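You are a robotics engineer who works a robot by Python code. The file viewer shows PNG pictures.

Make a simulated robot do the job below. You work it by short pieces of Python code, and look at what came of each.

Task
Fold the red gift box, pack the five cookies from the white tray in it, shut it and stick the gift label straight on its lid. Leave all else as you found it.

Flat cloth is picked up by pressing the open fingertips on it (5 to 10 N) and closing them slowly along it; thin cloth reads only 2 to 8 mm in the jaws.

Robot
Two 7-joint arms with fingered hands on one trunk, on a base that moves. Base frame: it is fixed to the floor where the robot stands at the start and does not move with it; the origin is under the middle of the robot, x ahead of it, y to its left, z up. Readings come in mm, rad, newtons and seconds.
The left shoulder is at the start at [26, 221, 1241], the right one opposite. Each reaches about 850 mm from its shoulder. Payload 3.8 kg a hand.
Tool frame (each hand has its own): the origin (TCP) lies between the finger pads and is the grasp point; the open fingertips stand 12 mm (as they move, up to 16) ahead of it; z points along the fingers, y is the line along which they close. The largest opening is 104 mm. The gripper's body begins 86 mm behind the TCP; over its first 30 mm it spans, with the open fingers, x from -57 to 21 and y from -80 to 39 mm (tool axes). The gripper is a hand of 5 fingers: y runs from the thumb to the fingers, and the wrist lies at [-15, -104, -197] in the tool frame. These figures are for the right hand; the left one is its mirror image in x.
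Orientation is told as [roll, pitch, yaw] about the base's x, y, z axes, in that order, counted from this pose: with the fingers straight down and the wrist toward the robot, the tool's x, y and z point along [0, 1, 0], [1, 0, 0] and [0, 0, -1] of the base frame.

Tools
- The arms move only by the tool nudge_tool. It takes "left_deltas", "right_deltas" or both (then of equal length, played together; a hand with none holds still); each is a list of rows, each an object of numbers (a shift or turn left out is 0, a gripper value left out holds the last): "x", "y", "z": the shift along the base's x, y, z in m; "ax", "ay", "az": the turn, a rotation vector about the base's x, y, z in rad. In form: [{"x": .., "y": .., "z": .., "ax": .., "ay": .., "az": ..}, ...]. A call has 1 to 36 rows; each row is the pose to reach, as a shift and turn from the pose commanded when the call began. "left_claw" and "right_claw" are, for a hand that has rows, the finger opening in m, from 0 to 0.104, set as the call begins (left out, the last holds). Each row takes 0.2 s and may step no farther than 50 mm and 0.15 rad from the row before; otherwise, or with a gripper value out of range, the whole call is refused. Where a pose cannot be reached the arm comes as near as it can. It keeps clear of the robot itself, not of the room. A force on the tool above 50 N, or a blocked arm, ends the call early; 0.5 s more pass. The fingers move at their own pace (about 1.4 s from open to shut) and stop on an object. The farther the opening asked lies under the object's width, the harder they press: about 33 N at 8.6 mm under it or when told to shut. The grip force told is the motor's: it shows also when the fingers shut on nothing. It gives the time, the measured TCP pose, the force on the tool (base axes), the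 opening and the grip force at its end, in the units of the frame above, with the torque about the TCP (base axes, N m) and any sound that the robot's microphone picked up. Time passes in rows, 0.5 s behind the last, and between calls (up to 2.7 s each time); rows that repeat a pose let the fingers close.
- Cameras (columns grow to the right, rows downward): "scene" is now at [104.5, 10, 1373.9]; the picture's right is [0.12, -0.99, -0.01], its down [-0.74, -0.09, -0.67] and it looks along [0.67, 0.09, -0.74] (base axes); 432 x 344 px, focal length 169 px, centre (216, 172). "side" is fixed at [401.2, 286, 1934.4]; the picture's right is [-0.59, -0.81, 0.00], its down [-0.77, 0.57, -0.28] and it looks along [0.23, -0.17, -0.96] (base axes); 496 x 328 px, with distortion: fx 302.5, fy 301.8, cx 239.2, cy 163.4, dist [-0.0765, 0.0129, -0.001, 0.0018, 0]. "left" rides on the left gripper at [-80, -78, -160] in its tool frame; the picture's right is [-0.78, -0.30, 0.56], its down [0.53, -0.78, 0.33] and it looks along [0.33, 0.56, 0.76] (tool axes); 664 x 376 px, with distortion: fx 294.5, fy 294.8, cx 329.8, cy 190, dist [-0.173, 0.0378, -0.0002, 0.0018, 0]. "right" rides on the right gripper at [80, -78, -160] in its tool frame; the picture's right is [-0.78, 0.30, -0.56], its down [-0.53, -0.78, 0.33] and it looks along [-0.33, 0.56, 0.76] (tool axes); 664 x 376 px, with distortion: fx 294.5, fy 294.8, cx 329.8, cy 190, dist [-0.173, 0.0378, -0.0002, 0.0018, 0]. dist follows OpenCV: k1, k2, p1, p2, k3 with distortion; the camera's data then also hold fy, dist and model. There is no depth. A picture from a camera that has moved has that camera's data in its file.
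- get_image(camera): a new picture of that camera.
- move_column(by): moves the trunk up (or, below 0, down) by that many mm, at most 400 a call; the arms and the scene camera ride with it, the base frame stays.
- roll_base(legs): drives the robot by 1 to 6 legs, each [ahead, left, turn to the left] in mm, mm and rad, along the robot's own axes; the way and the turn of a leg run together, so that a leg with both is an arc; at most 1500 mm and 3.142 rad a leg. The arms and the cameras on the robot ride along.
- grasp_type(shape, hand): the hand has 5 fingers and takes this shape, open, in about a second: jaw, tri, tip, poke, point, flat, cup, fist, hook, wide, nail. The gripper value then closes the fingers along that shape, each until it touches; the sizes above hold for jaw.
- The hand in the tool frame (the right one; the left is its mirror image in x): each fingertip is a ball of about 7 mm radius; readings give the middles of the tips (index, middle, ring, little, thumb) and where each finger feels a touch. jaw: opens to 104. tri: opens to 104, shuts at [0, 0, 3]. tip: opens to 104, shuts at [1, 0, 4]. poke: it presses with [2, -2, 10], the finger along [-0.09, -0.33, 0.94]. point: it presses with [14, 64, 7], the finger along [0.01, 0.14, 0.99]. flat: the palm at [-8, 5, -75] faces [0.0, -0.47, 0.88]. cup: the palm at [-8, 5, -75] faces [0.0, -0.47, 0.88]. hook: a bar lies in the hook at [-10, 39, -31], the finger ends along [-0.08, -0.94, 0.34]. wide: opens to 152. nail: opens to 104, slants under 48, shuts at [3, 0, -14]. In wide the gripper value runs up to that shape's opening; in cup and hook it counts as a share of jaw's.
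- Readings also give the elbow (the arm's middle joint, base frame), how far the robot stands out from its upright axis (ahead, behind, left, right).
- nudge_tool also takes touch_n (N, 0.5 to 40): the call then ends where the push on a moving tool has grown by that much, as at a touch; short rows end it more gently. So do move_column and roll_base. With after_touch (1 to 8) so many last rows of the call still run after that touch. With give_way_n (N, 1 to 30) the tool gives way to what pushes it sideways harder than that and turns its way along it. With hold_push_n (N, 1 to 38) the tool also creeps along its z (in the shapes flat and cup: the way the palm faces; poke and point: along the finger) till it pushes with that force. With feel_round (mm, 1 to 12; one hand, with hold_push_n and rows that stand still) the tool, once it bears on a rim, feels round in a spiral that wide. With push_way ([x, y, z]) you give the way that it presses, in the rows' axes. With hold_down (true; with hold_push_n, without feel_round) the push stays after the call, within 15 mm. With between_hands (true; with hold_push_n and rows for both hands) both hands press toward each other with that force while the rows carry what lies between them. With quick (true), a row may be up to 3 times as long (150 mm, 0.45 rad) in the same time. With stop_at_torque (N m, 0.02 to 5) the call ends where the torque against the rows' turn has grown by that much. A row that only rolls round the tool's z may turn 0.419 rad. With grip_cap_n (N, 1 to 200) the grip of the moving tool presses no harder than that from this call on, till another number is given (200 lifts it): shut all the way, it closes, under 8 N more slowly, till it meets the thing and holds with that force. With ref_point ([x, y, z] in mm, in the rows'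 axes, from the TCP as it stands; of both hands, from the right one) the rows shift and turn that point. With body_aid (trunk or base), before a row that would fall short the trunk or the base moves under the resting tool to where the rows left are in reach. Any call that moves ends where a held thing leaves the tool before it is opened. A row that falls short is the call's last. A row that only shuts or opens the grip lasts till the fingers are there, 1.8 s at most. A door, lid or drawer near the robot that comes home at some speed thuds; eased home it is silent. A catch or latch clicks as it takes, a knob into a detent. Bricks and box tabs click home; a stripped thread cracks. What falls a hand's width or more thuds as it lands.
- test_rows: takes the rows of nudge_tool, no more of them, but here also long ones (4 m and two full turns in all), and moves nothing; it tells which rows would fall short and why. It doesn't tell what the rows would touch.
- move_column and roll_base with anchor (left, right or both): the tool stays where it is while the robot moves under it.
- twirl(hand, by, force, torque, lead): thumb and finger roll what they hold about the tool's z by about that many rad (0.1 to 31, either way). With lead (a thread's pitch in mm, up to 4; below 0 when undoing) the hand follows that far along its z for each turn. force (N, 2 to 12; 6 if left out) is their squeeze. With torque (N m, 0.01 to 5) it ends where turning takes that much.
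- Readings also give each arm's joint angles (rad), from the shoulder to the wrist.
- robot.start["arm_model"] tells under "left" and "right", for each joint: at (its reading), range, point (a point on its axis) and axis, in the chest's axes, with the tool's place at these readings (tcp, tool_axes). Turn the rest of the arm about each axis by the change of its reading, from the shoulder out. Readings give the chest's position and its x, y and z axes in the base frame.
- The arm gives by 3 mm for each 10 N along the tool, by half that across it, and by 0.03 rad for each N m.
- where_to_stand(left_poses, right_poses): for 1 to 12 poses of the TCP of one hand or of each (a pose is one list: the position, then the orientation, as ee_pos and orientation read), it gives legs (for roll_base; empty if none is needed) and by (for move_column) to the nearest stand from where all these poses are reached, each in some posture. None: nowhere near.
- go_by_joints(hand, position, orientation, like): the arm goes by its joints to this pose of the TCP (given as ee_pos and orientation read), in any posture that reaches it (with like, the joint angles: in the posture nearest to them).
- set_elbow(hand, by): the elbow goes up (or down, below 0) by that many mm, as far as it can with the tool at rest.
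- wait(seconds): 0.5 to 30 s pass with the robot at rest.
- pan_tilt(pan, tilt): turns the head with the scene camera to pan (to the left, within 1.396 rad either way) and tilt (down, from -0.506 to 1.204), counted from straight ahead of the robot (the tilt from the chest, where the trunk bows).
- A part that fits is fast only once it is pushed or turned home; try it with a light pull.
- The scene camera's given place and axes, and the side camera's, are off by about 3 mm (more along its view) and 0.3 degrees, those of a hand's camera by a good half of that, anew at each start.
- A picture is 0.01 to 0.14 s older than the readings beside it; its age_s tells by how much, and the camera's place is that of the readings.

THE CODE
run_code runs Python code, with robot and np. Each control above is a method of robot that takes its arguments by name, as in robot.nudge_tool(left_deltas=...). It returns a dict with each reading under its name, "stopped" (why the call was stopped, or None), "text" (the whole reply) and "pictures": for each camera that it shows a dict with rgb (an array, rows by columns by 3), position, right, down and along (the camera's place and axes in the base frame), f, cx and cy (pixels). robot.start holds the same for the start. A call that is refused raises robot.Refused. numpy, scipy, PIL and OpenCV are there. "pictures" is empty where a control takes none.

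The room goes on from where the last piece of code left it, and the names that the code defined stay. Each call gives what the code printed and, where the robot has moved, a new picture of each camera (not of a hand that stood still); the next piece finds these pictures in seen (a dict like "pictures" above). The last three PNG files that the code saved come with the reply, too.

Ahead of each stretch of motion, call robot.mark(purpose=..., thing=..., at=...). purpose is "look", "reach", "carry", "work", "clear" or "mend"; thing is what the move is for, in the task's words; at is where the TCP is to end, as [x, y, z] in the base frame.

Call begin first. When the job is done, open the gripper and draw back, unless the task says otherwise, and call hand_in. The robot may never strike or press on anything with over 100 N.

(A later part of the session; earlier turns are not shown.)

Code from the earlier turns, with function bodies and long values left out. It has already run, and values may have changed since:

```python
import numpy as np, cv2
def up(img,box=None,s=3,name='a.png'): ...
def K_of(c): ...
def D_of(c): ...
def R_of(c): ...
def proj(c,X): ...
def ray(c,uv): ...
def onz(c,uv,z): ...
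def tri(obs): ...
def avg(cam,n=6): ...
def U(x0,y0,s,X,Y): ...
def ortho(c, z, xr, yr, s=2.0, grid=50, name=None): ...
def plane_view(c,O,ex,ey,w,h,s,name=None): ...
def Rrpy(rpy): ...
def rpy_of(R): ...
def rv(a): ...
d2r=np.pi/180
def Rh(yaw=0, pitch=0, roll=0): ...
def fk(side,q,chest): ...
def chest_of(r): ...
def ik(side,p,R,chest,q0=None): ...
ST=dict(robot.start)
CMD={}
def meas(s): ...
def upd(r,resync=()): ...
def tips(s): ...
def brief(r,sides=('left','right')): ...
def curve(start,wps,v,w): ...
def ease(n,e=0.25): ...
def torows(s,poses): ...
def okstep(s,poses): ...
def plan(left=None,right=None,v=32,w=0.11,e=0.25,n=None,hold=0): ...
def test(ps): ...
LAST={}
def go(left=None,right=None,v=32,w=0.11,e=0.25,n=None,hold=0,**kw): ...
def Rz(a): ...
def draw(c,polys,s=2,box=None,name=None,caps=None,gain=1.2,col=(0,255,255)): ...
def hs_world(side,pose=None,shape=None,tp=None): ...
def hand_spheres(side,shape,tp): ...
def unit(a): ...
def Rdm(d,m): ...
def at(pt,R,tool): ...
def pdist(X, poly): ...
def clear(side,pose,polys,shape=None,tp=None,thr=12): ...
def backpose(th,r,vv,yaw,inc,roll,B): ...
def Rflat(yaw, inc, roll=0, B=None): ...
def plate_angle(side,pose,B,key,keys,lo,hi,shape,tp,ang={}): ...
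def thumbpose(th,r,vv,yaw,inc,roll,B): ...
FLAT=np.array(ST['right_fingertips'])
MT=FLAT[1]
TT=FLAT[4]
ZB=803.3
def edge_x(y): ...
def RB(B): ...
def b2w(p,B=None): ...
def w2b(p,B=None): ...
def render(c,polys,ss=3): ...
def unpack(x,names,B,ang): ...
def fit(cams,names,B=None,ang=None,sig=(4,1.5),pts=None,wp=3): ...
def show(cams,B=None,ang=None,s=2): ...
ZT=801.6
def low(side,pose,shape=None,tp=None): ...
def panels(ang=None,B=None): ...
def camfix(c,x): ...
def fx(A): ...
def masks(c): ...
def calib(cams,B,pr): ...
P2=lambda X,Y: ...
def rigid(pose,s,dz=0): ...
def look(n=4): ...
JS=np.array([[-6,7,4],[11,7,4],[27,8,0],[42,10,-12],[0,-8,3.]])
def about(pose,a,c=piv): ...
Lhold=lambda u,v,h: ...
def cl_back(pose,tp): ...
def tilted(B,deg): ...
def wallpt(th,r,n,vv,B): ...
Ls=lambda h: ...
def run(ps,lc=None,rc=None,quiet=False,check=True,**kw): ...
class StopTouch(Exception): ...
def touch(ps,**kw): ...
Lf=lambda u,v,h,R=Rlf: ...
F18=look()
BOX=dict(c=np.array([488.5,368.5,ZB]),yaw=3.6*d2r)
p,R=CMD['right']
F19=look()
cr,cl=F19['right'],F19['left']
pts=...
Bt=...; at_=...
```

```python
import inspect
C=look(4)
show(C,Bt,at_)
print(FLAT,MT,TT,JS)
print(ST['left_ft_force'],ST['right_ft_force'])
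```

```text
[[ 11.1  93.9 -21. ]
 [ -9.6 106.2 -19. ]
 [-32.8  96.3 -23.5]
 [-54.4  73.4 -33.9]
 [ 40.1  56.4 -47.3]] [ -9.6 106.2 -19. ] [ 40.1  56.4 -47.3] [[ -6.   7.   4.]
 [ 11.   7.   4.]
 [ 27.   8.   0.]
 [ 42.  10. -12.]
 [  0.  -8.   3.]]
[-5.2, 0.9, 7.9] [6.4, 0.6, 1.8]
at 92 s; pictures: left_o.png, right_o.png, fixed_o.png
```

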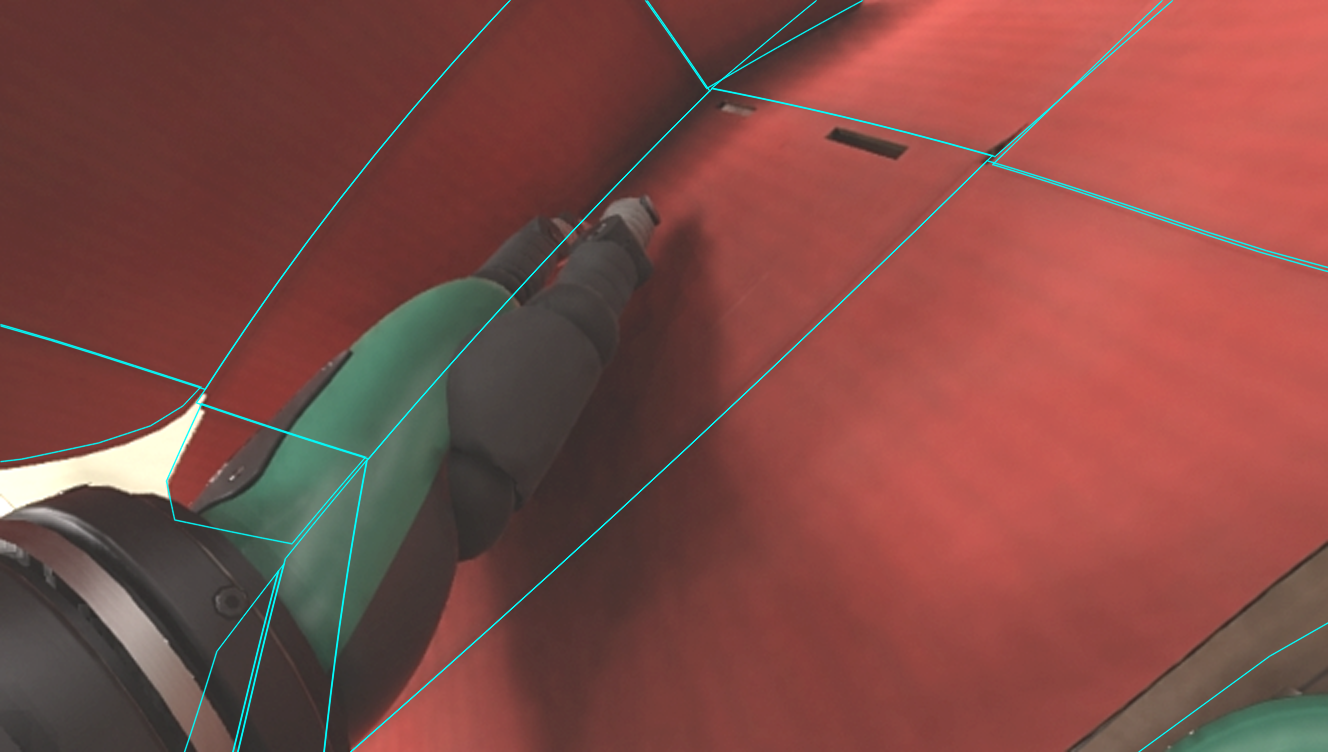

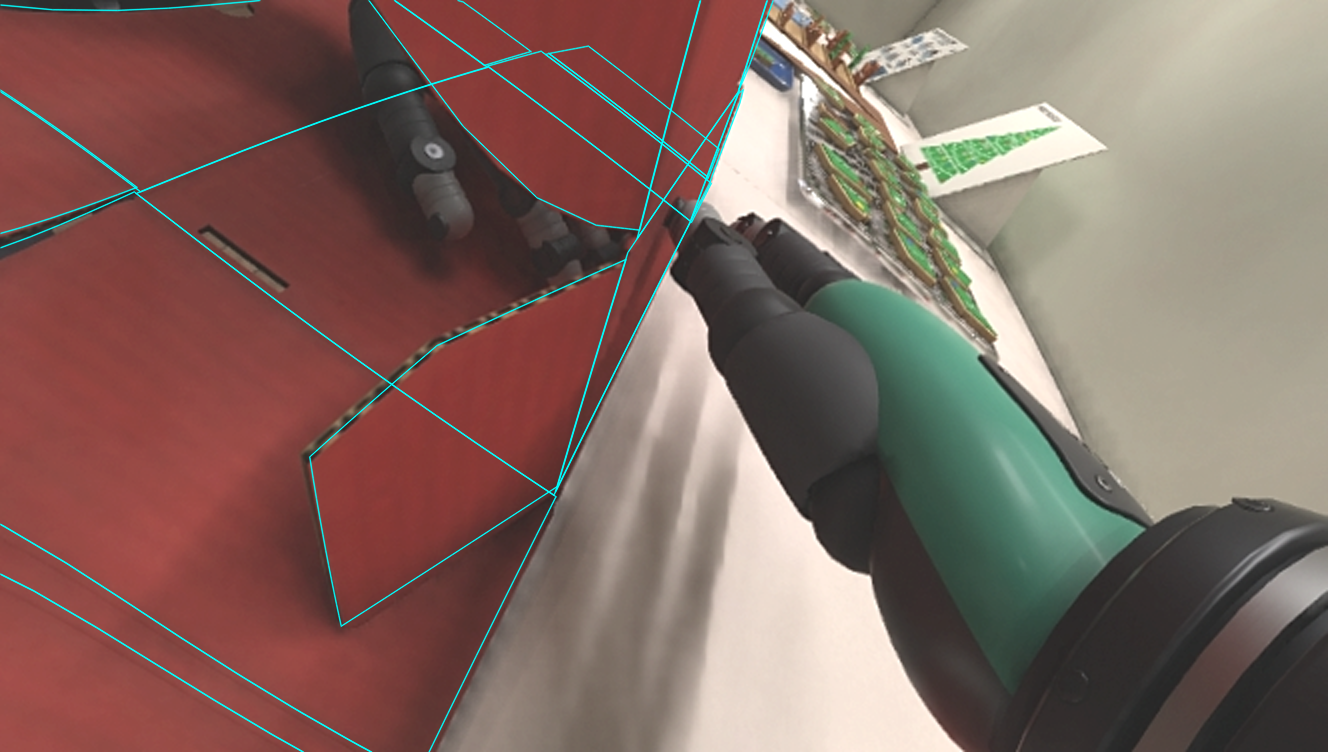

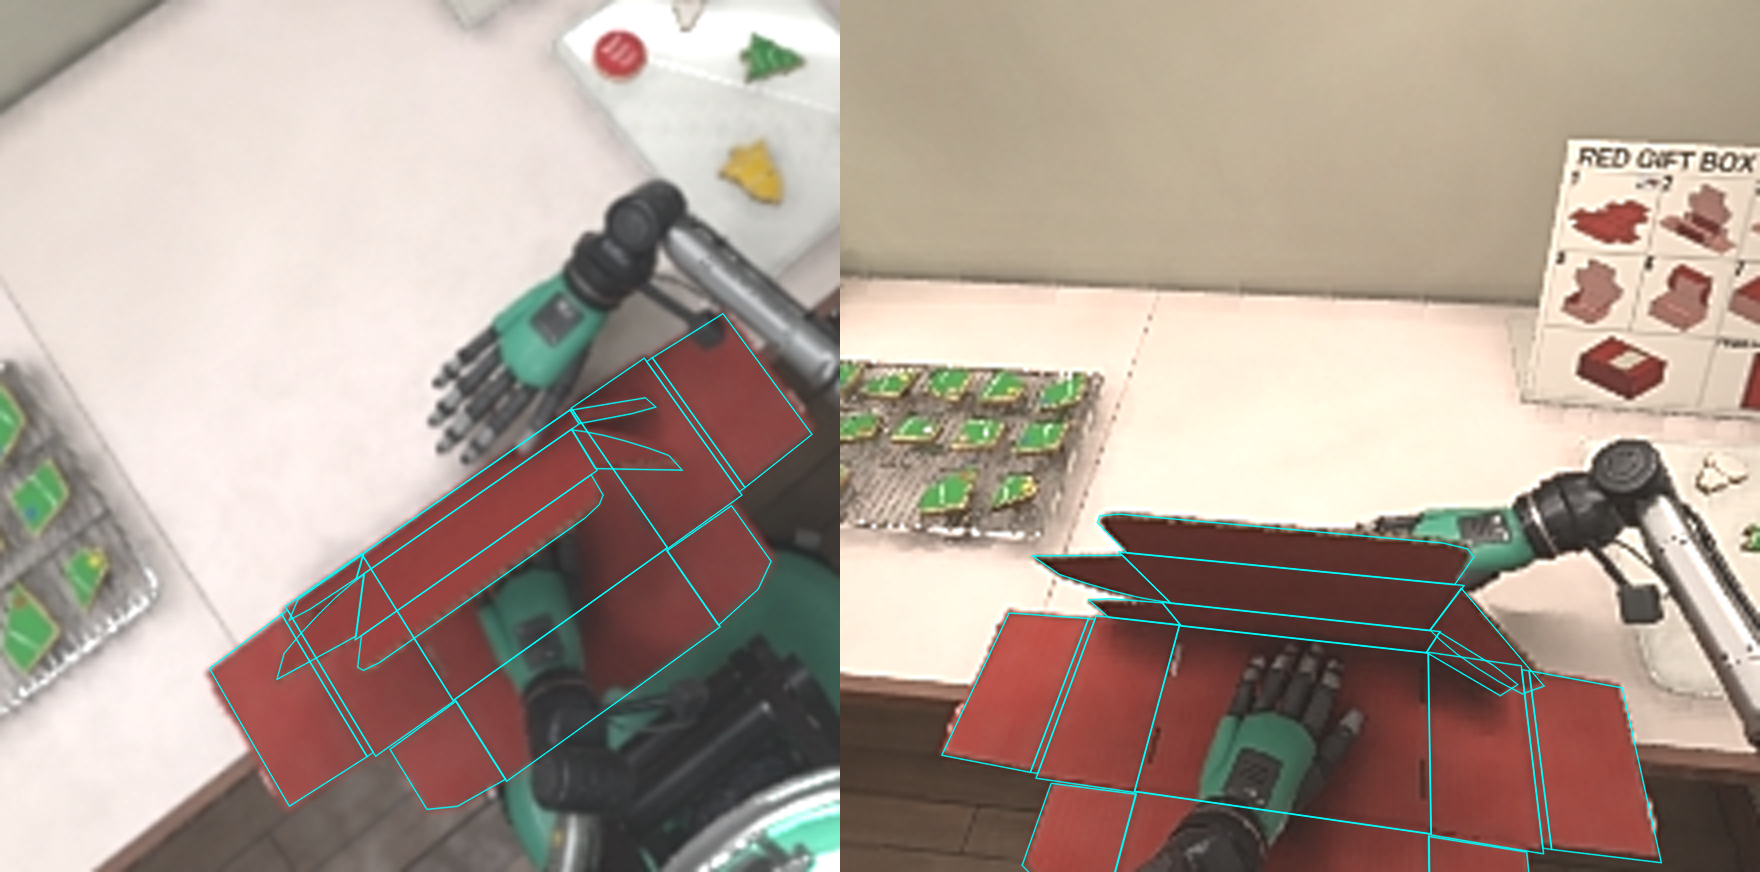

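```python
print(BOX, ZB, ZT)
B1=dict(c=np.array([477.,371,BOX['c'][2]]),yaw=-1.1*d2r)
BOX=B1
print('L tips',w2b(tips('left')).round(1)); print('R tips',w2b(tips('right')).round(1))
print(ST['right_fingertips'],ST['left_fingertips'])
p,R=meas('right');d=R@np.array([0,.882,.471]);m=R@np.array([0,.471,-.882]);print(d,m)
p,R=meas('left');d=R@np.array([0,.882,.471]);m=R@np.array([0,.471,-.882]);print(d,m)
print([k for k in ST.keys()])
for th,v in((92,-25),(110,-25),(125,-25),(143,-25)):
    Bx=dict(B1,c=B1['c']+[50,0,0])
    ps=thumbpose(th,72,v,96,12,0,Bx)
    print(th,ps[0].round(),clear('right',ps,panels({'back':th,'earBR':26 if th<100 else 5,'dustR':42},Bx),'flat',FLAT),low('right',ps,'flat',FLAT))
    q,e,mg=ik('right',*ps,chest_of(ST),ST['right_joints'] if 'right_joints' in ST else None);print(q.round(2),round(e,1),round(mg,2))
```

```text
{'c': array([488.5, 368.5, 803.3]), 'yaw': 0.06283185307179587} 803.3 801.6
L tips [[ 46.4 -35.6  12.7]
 [ 63.3 -15.7  10.3]
 [ 58.    7.4  12.4]
 [ 39.6  34.   17.1]
 [ -4.3 -52.9  21.3]]
R tips [[ 84.7 -16.8  65.7]
 [104.5  -2.8  62.6]
 [127.6  -8.8  62. ]
 [153.3 -30.1  66.7]
 [ 63.9 -62.2  79.1]]
[[11.6, 95.3, -24.8], [-10.0, 105.9, -20.2], [-32.2, 97.7, -23.5], [-54.6, 75.9, -36.0], [38.7, 57.4, -47.2]] [[-12.5, 96.3, -24.9], [10.7, 106.9, -19.1], [32.0, 97.6, -24.3], [53.7, 76.2, -36.0], [-40.9, 55.5, -46.8]]
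[-0.12  0.97 -0.22] [0.04 0.23 0.97]
[ 0.95 -0.24 -0.18] [ 0.18 -0.04  0.98]
['stopped', 'text', 'clock', 'left_ee_pos', 'left_orientation', 'left_ft_force', 'left_moment', 'left_grip_width', 'left_grasp_force', 'left_shape', 'left_fingertips', 'left_joint angles', 'left_elbow', 'right_ee_pos', 'right_orientation', 'right_ft_force', 'right_moment', 'right_grip_width', 'right_grasp_force', 'right_shape', 'right_fingertips', 'right_joint angles', 'right_elbow', 'trunk travel left (down, up)', 'robot x, y, heading', 'stands out', 'chest position', 'chest axes', 'head pan, tilt', 'pictures', 'arm_model', "left joints allow a turn about the tool's z of", "right joints allow a turn about the tool's z of", 'left_touch', 'stopped in row 7 (left hand)', 'left_mean force', 'left_still pressing with', 'right_mean force', 'right_touch', 'stopped in row 11 (right hand)', 'right hand out of reach, approached as far as the arm can', 'stopped in row 8 (right hand)']
92 [654. 307. 814.] {'back': (1.0, 69), 'lid': (7.2, 69)} (np.float64(51.6), 9, None)
[ 0.82  0.23 -0.64  0.82  1.53 -1.32 -1.57] 0.0 0.63
110 [631. 307. 813.] {'back': (1.0, 69), 'lid': (7.2, 69)} (np.float64(49.9), 9, None)
[ 0.72  0.3  -0.65  1.    1.53 -1.3  -1.5 ] 0.0 0.7
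125 [613. 308. 806.] {'back': (1.0, 69), 'lid': (7.2, 69)} (np.float64(43.2), 9, None)
[ 0.66  0.33 -0.64  1.09  1.52 -1.28 -1.47] 0.0 0.72
143 [595. 308. 792.] {'back': (1.0, 69), 'lid': (7.2, 69)} (np.float64(29.5), 9, None)
[ 0.59  0.35 -0.64  1.15  1.5  -1.26 -1.47] 0.0 0.75
at 92 s; pictures: none, as the robot has not moved
```

```python
B2=dict(c=np.array([512.,371,ZB]),yaw=0.0)
CMD['left']=meas('left')
w1=thumbpose(92,72,-50,96,12,0,B1);w2=thumbpose(70,72,-30,95,12,0,B1);w3=thumbpose(64,72,-15,95,12,0,B2)
ps=plan(right=[w1,w2,w3],v=12)
test(ps)
robot.mark(purpose='mend',thing='red gift box (back wall eased off, to push the box back on the table)',at=w3[0].tolist())
r=run(ps)
print(ST['left_ft_force'],w2b(tips('left')).round(1))
C=look(3)
Bt,at_=fit([C['side'],C['scene'],C['right']],['x','y','yaw','back','lid'],B1,{'back':55,'lid':0,'earBR':26,'dustR':42})
show(C,Bt,at_)
```

```text
rows 11
every row is in reach
right fingertips at the last pose, as now bent (base frame): [[650.0, 401.0, 850.0], [671.0, 415.0, 848.0], [695.0, 408.0, 851.0], [719.0, 386.0, 856.0], [627.0, 355.0, 860.0]]
t 95.2 stopped: None
  right pos [671.  317.5 800.1] rpy [-0.02, -0.28, 1.678] F [-0.7, -1.0, -0.5] M [-0.01, -0.03, -0.04] w 0.0 g 0.0 cmd-meas [1.43 1.08 3.1 ]
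   | left_still pressing with: 8
   | left_touch: [[-12.0, 95.1, -19.3], [10.9, 106.6, -16.4], [31.4, 95.7, -19.0], -, -]
   | right joints allow a turn about the tool's z of: [2.094, 0.0]
[-1.1, -0.2, 6.8] [[ 50.  -34.2   6.2]
 [ 66.2 -15.    5.1]
 [ 60.6   7.9   5.6]
 [ 42.1  34.8  10.3]
 [ -1.4 -52.3  14.7]]
{'x': 467.2, 'y': 373.1, 'yaw': -1.1, 'back': 41.5, 'lid': 4.7}
at 95 s; pictures: scene, right, left, side, left_o.png, right_o.png, fixed_o.png
```

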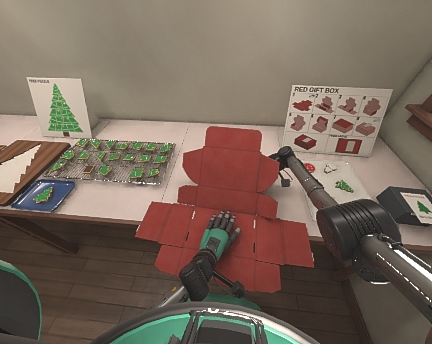

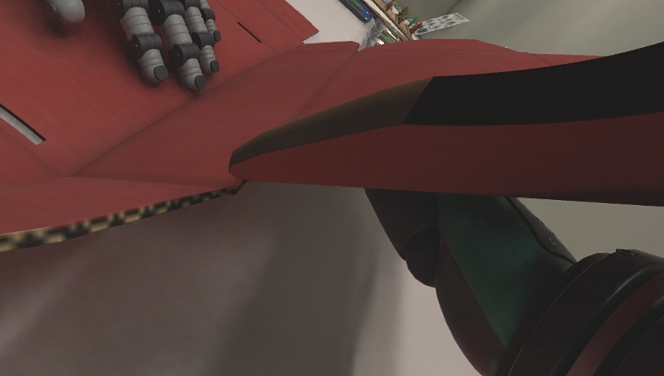

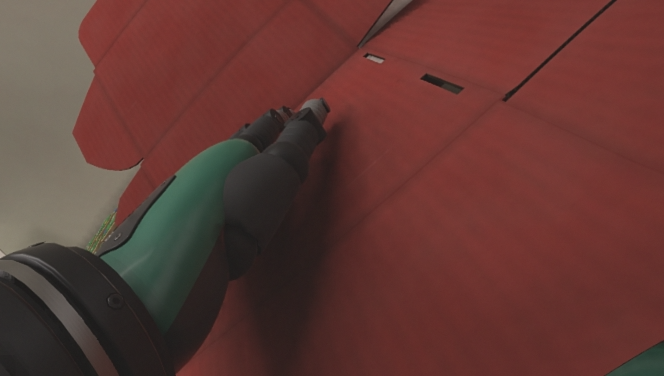

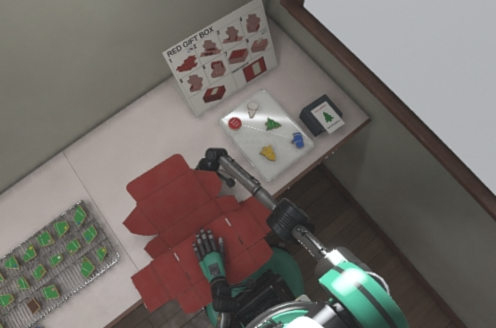

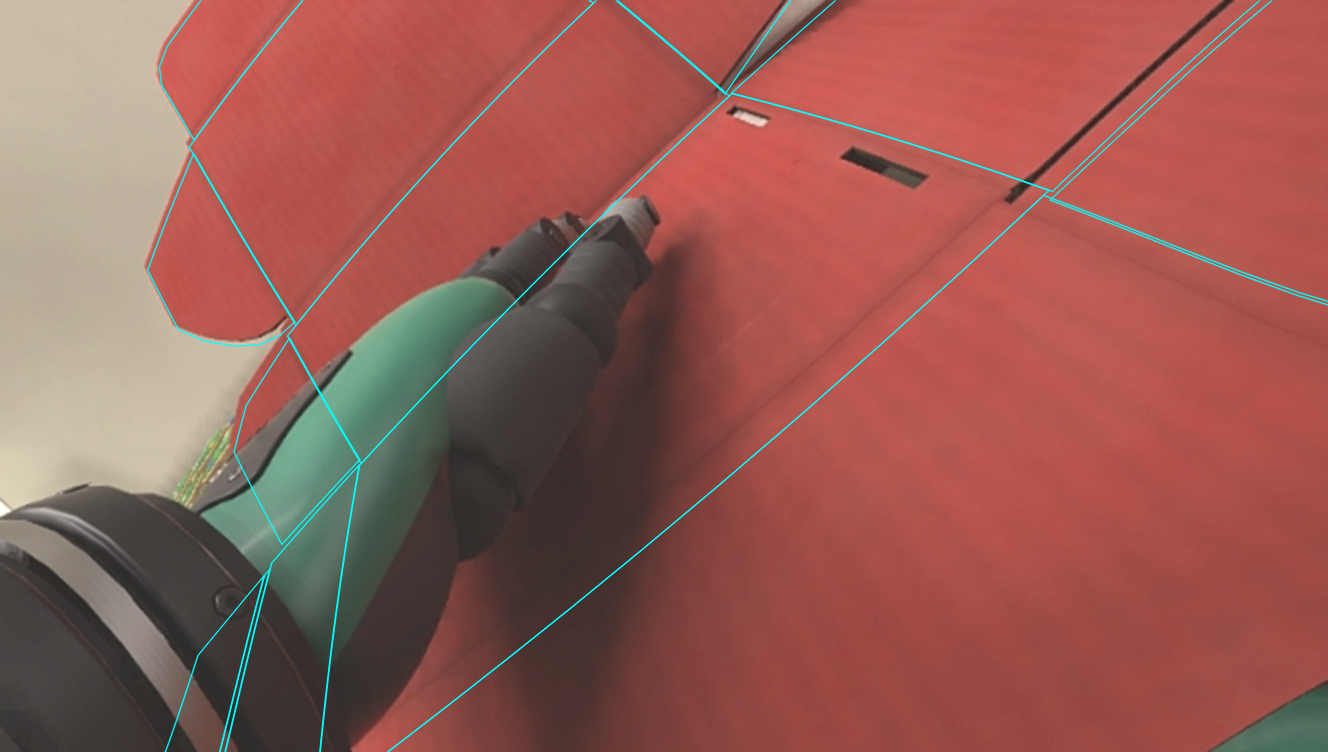

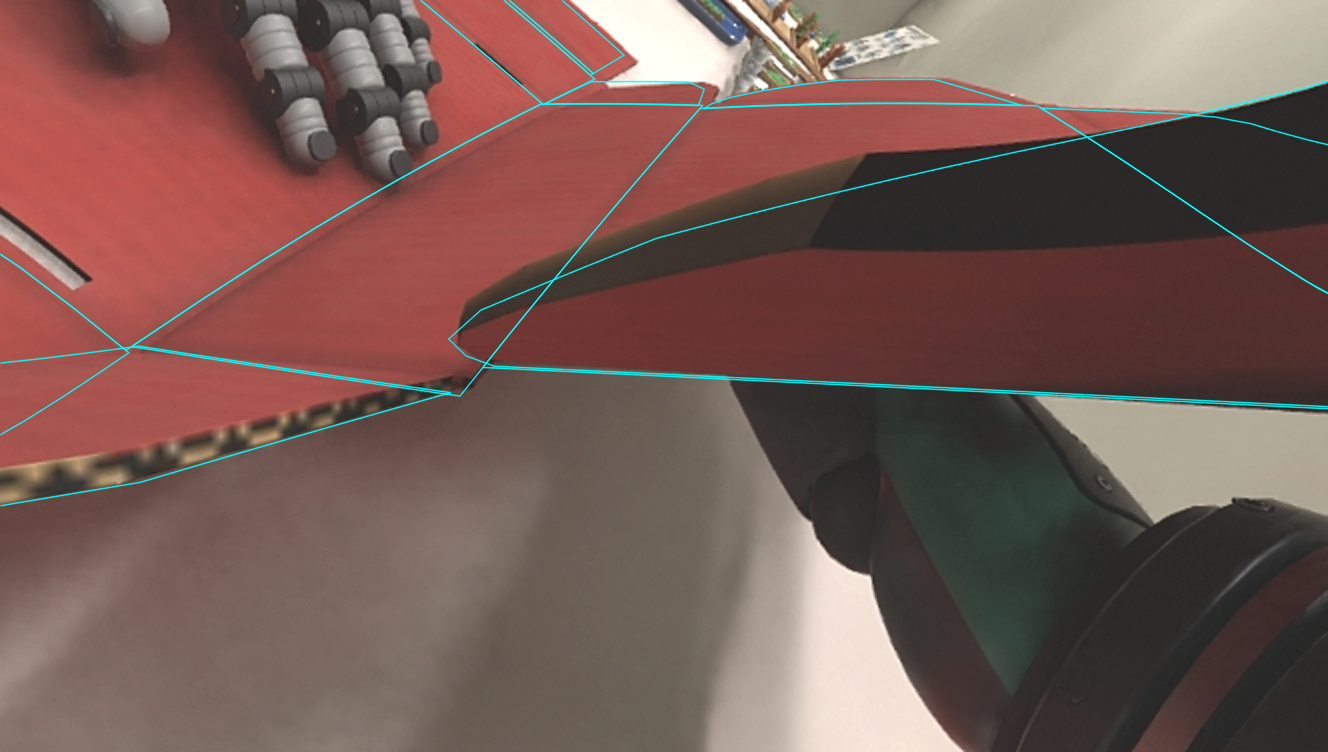

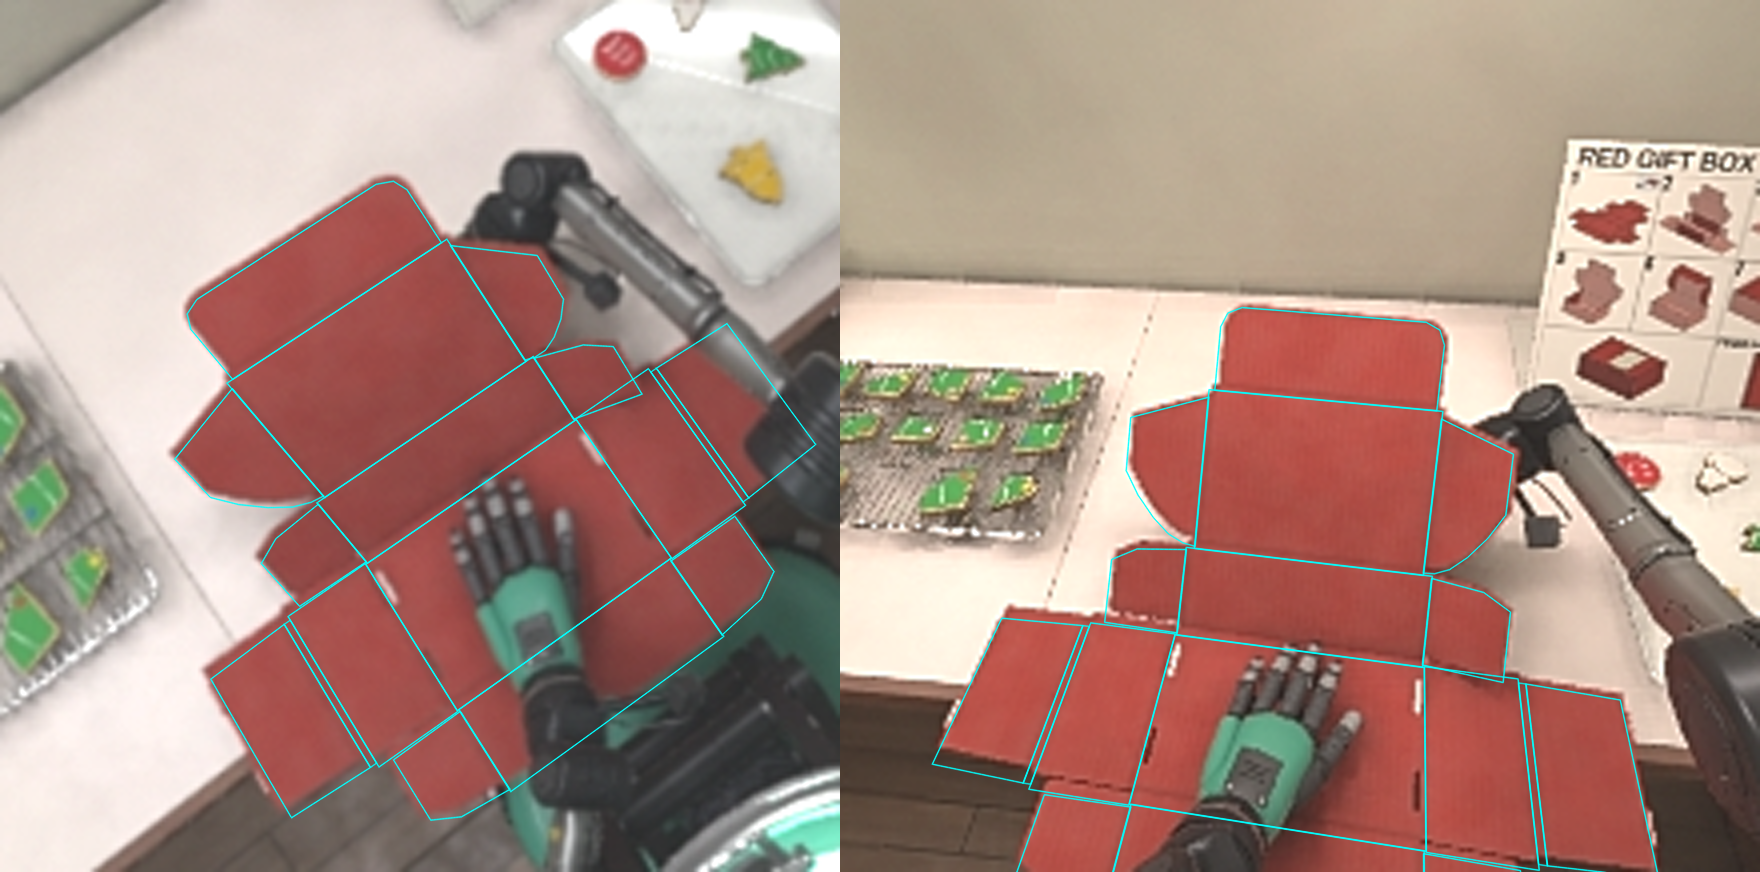

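```python
Bt,at_=fit([C['side'],C['scene'],C['left']],['x','y','z','yaw','back','lid','earBR','dustR','tuck'],B1,{'back':42,'lid':3,'earBR':26,'dustR':42})
show(C,Bt,at_)
print(clear('right',meas('right'),panels(at_,Bt)))
print(r['text'])
X,rr=hs_world('right');print(len(X))
```

```text
{'x': 476.3, 'y': 375.1, 'z': 802.2, 'yaw': -1.6, 'back': 47.0, 'lid': -1.0, 'earBR': 30.4, 'dustR': 34.5, 'tuck': 0.3}
{'back': (8.5, 69), 'lid': (1.0, 14), 'dustR': (1.1, 14)}
clock: 95.2
left_ee_pos: [446.2, 367.9, 757.0]
left_orientation: [-0.002, -0.296, -0.244]
left_ft_force: [-1.1, -0.2, 6.8]
left_still pressing with: 8
left_moment: [-0.13, -0.71, 0.01]
left_grip_width: 0.3
left_grasp_force: 0.1
left_shape: flat
left_fingertips: [[-11.8, 97.1, -25.3], [10.5, 107.8, -20.9], [31.6, 97.8, -24.5], [53.7, 76.2, -36.0], [-40.9, 55.5, -46.8]]
left_touch: [[-12.0, 95.1, -19.3], [10.9, 106.6, -16.4], [31.4, 95.7, -19.0], -, -]
left_joint angles: [-0.311, 0.351, -0.733, 1.993, -0.665, -0.744, 0.866]
left_elbow: [67.7, 651.3, 970.3]
right_ee_pos: [671.0, 317.5, 800.1]
right_orientation: [-0.02, -0.28, 1.678]
right_ft_force: [-0.7, -1.0, -0.5]
right_moment: [-0.01, -0.03, -0.04]
right_grip_width: 0.0
right_grasp_force: 0.0
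right_shape: flat
right_fingertips: [[11.6, 95.3, -24.8], [-10.0, 105.9, -20.2], [-32.2, 97.7, -23.5], [-54.6, 75.9, -36.0], [39.5, 56.2, -47.0]]
right_joint angles: [0.915, 0.047, -0.386, 0.49, 1.279, -1.372, -1.763]
right_elbow: [393.5, 128.4, 1069.9]
right joints allow a turn about the tool's z of: [2.094, 0.0]
trunk travel left (down, up): [-314.0, 142.0]
robot x, y, heading: [127.9, 346.7, 0.012]
stands out: [616.0, 359.0, 370.0, 352.0]
chest position: [111.4, 348.2, 1243.1]
chest axes: [[0.9985, 0.0091, -0.0546], [-0.0091, 1.0, 0.0], [0.0546, 0.0005, 0.9985]]
head pan, tilt: [0.122, 0.78]
79
at 95 s; pictures: left_o.png, right_o.png, fixed_o.png
```

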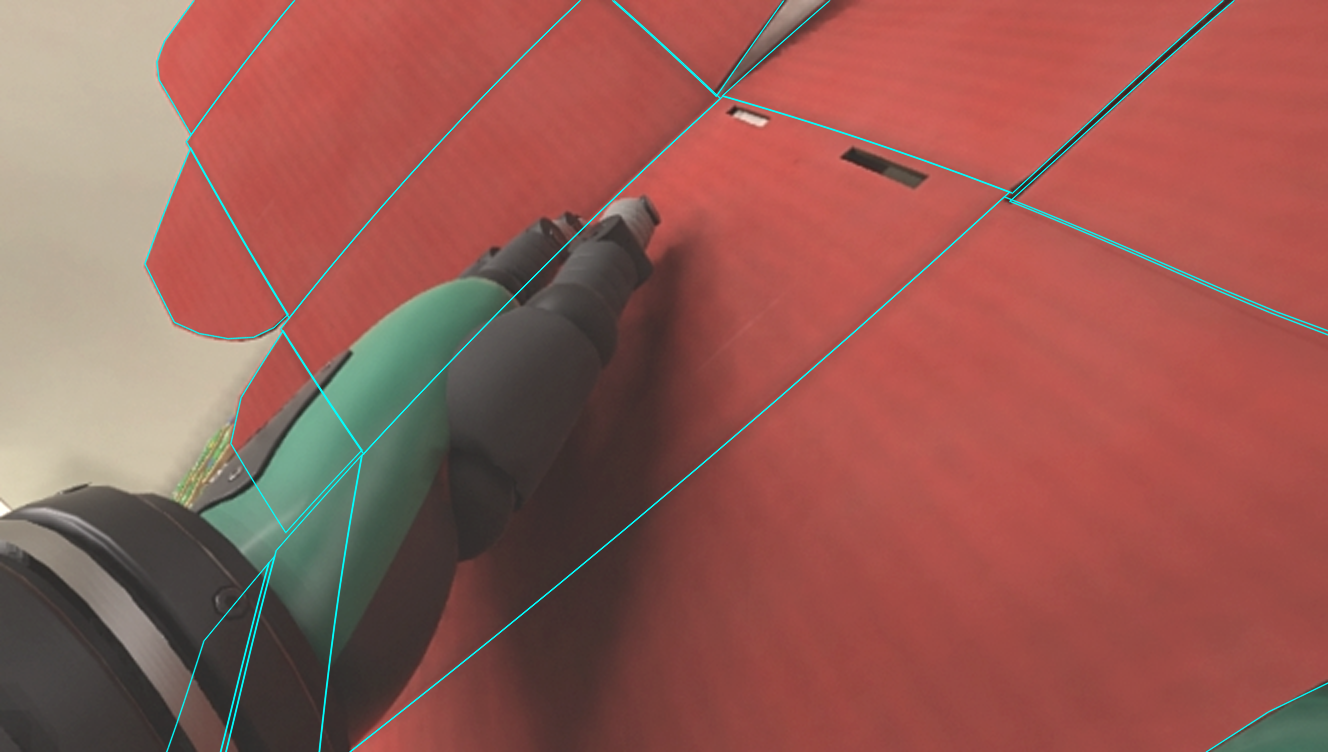

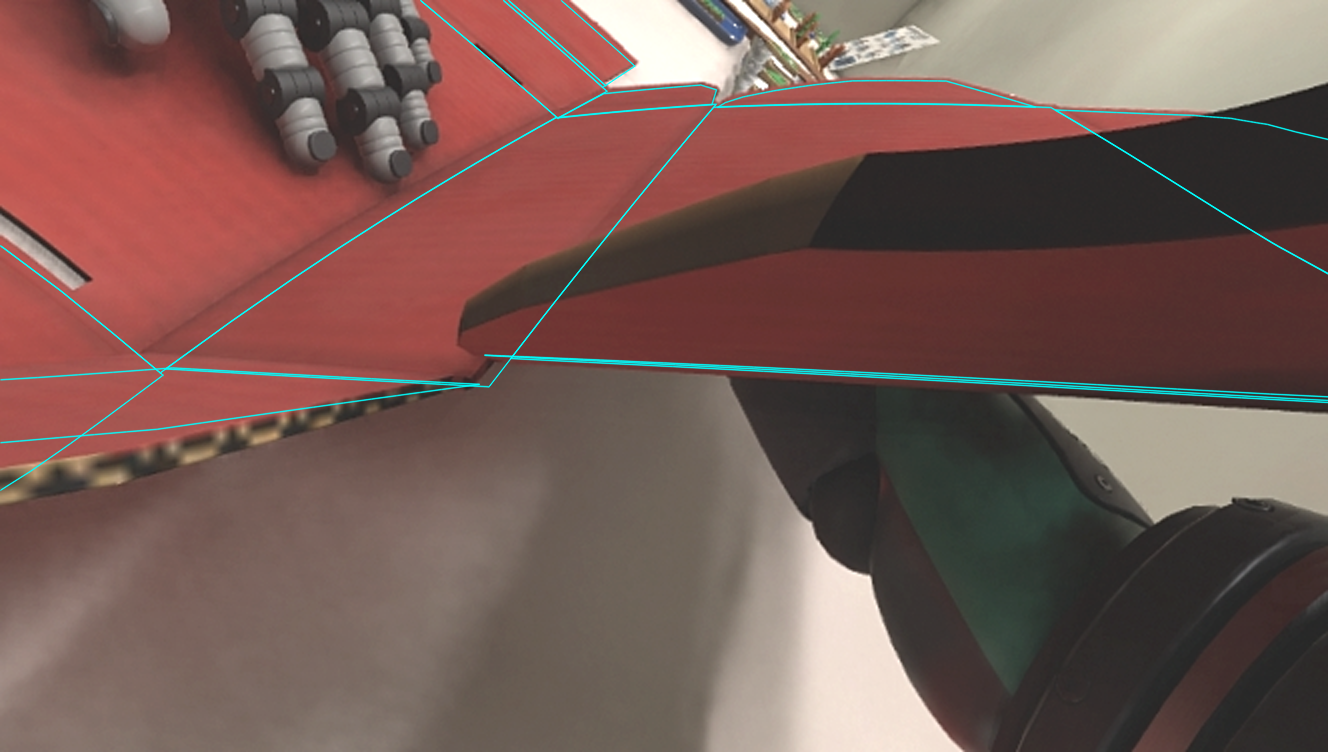

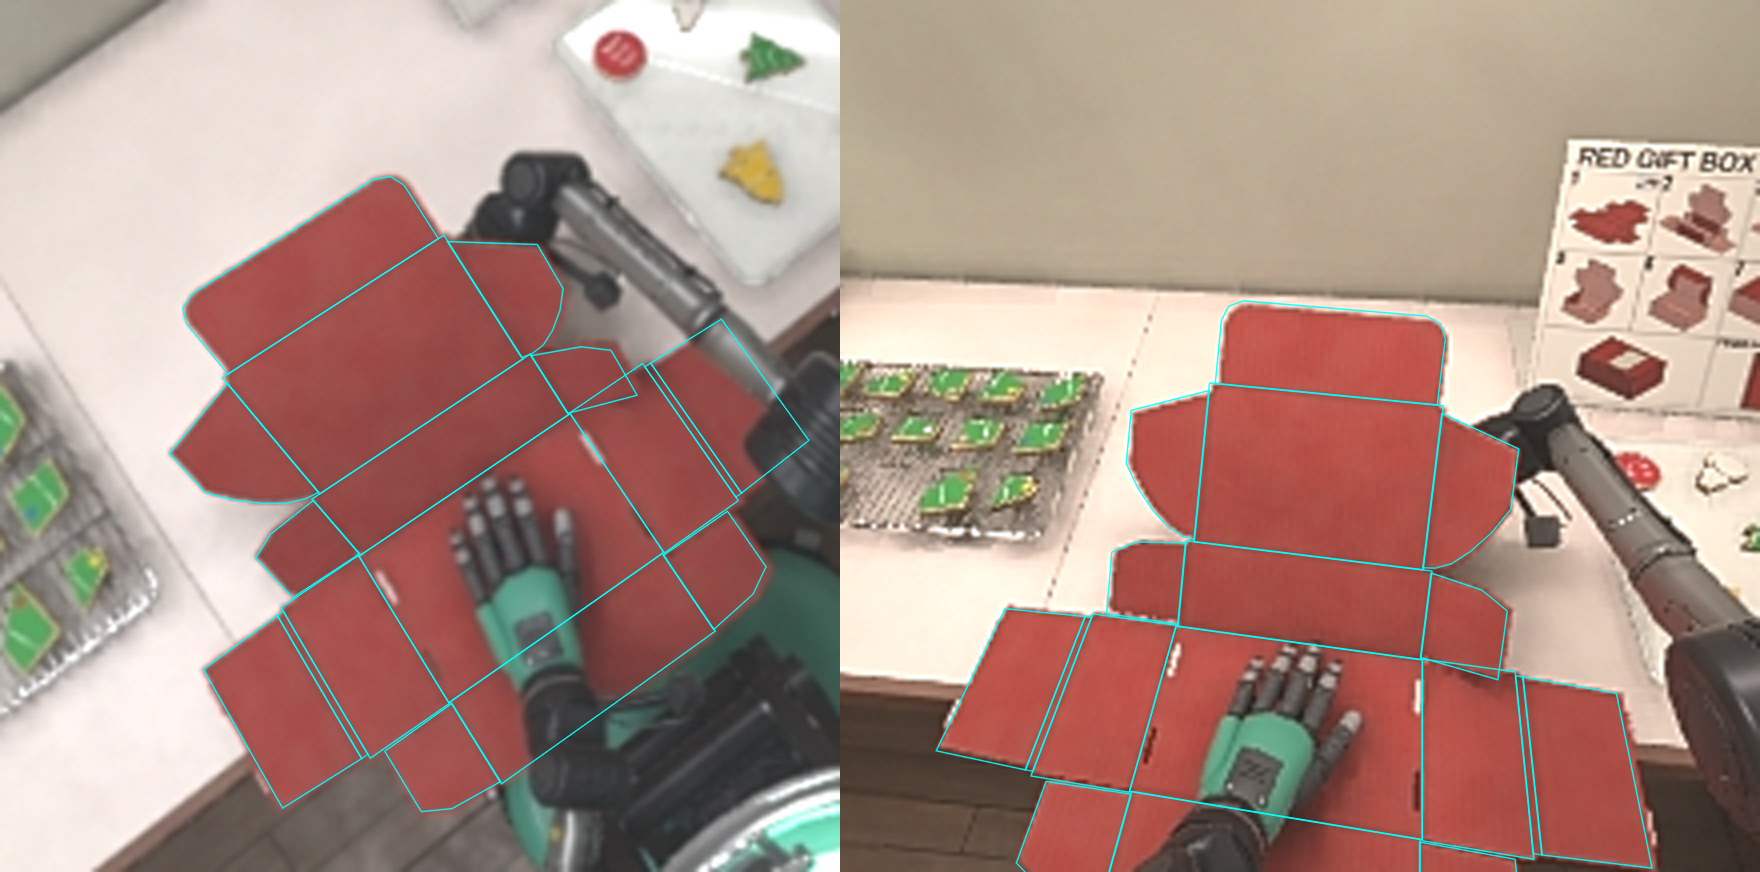

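```python
BOX=dict(Bt,c=np.array([476.3,375.1,ZB]));CMD['left']=meas('left')
pL,RL=meas('left')
print(w2b(tips('left')).round(1))
for dx in(-21,-29,-40):
    test(plan(left=[(pL+[dx,0,8],RL)]))
test(plan(left=[(pL+[-29,0,8],RL),(pL+[-29,150,12],RL),(pL+[-29,260,12],RL)]))
print('cam',pL+RL@np.array([-84,-84,-169.]),'wrist',pL+RL@np.array([15,-104,-197.]))
for u in (46,40,34):
  for inc in (10.5,):
    pose=(pL+[u-67,0,0],RL)
    print(u,plate_angle('left',pose,BOX,'back',['back'],100,175,'flat',ST['left_fingertips']) if False else [ (th,clear('left',pose,{k:v for k,v in panels({'back':th,'lid':0,'earBR':3,'dustR':40},BOX).items() if k in('back','lid','tuck','dustR','dustL')},thr=3)) for th in(125,135,140,145,150,155)])
```

```text
[[ 51.1 -37.9   6.2]
 [ 67.1 -18.6   5.1]
 [ 61.3   4.3   5.6]
 [ 42.6  31.1  10.3]
 [ -0.2 -56.3  14.7]]
rows 1
every row is in reach
left fingertips at the last pose, as now bent (base frame): [[505.0, 336.0, 810.0], [521.0, 355.0, 809.0], [516.0, 378.0, 811.0], [498.0, 405.0, 816.0], [454.0, 318.0, 821.0]]
rows 2
every row is in reach
left fingertips at the last pose, as now bent (base frame): [[497.0, 336.0, 810.0], [513.0, 355.0, 809.0], [508.0, 378.0, 811.0], [490.0, 405.0, 816.0], [446.0, 318.0, 821.0]]
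rows 2
every row is in reach
left fingertips at the last pose, as now bent (base frame): [[486.0, 336.0, 810.0], [502.0, 355.0, 809.0], [497.0, 378.0, 811.0], [479.0, 405.0, 816.0], [435.0, 318.0, 821.0]]
rows 11
every row is in reach
left fingertips at the last pose, as now bent (base frame): [[497.0, 596.0, 814.0], [513.0, 615.0, 813.0], [508.0, 638.0, 815.0], [490.0, 665.0, 820.0], [446.0, 578.0, 825.0]]
cam [300.14 318.05 894.31] wrist [297.63 420.75 915.07]
46 [(125, {}), (135, {}), (140, {}), (145, {}), (150, {'tuck': (0.5, 73)}), (155, {'back': (-1.3, 33), 'lid': (-5.7, 71), 'tuck': (-25.6, 73)})]
40 [(125, {}), (135, {}), (140, {}), (145, {}), (150, {}), (155, {'back': (1.5, 33), 'lid': (-0.9, 71), 'tuck': (-23.0, 73)})]
34 [(125, {}), (135, {}), (140, {}), (145, {}), (150, {}), (155, {'tuck': (-20.5, 73)})]
at 95 s; pictures: scene, side
```

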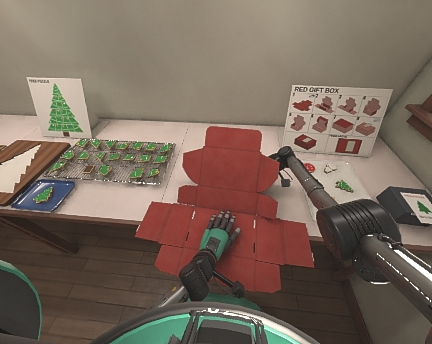

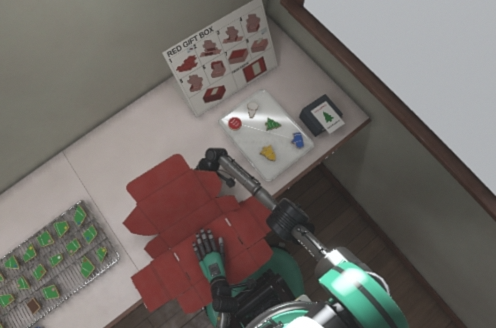

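```python
def roll(legs,**kw):
    b0=np.array(ST['robot x, y, heading'],float)
    r=robot.roll_base(legs=legs,**kw);upd(r);b1=np.array(ST['robot x, y, heading'],float)
    Q=Rz(b1[2]-b0[2]);an=kw.get('anchor')
    for s in('left','right'):
        if an in(s,'both'): CMD[s]=meas(s)
        else: CMD[s]=(Q@(CMD[s][0]-[b0[0],b0[1],0])+[b1[0],b1[1],0],Q@CMD[s][1])
    LAST.update(r.get('pictures',{}));brief(r);print('base',b1);return r
robot.mark(purpose='mend',thing='red gift box (pushed back onto the table)',at=(pL+[45,0,0]).tolist())
r=roll([[45,0,0]])
C=look(3)
Bt,at_=fit([C['side'],C['scene'],C['left']],['x','y','z','yaw','back','lid'],dict(BOX,c=BOX['c']+[37,0,0]),{'back':46,'lid':-1,'earBR':27,'dustR':40})
show(C,Bt,at_);print(w2b(tips('left'),Bt).round(1))
```

```text
t 97.8 stopped: None
  left pos [488.7 368.7 756. ] rpy [-0.002, -0.3, -0.249] F [-2.9, -0.5, 8.5] M [-0.09, -0.81, -0.07] w 96.3 g 0.1 cmd-meas [-0.62 -1.57  1.  ]
  right pos [718.  317.7 799.4] rpy [-0.02, -0.28, 1.678] F [-0.1, 0.3, 0.4] M [0.0, 0.01, 0.02] w 0.0 g 0.0 cmd-meas [-3.89 -0.79  3.8 ]
   | left_touch: [[-11.9, 94.0, -18.7], [10.9, 104.7, -15.4], -, -, -]
base [169.7  347.2    0.01]
{'x': 513.9, 'y': 373.2, 'z': 804.5, 'yaw': -1.2, 'back': 44.4, 'lid': 0.5}
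[[ 54.3 -35.6   3.3]
 [ 71.9 -16.5   1.7]
 [ 65.9   6.6   4.1]
 [ 47.6  33.3   8.3]
 [  3.9 -53.6  12.7]]
at 98 s; pictures: scene, right, left, side, left_o.png, right_o.png, fixed_o.png
```

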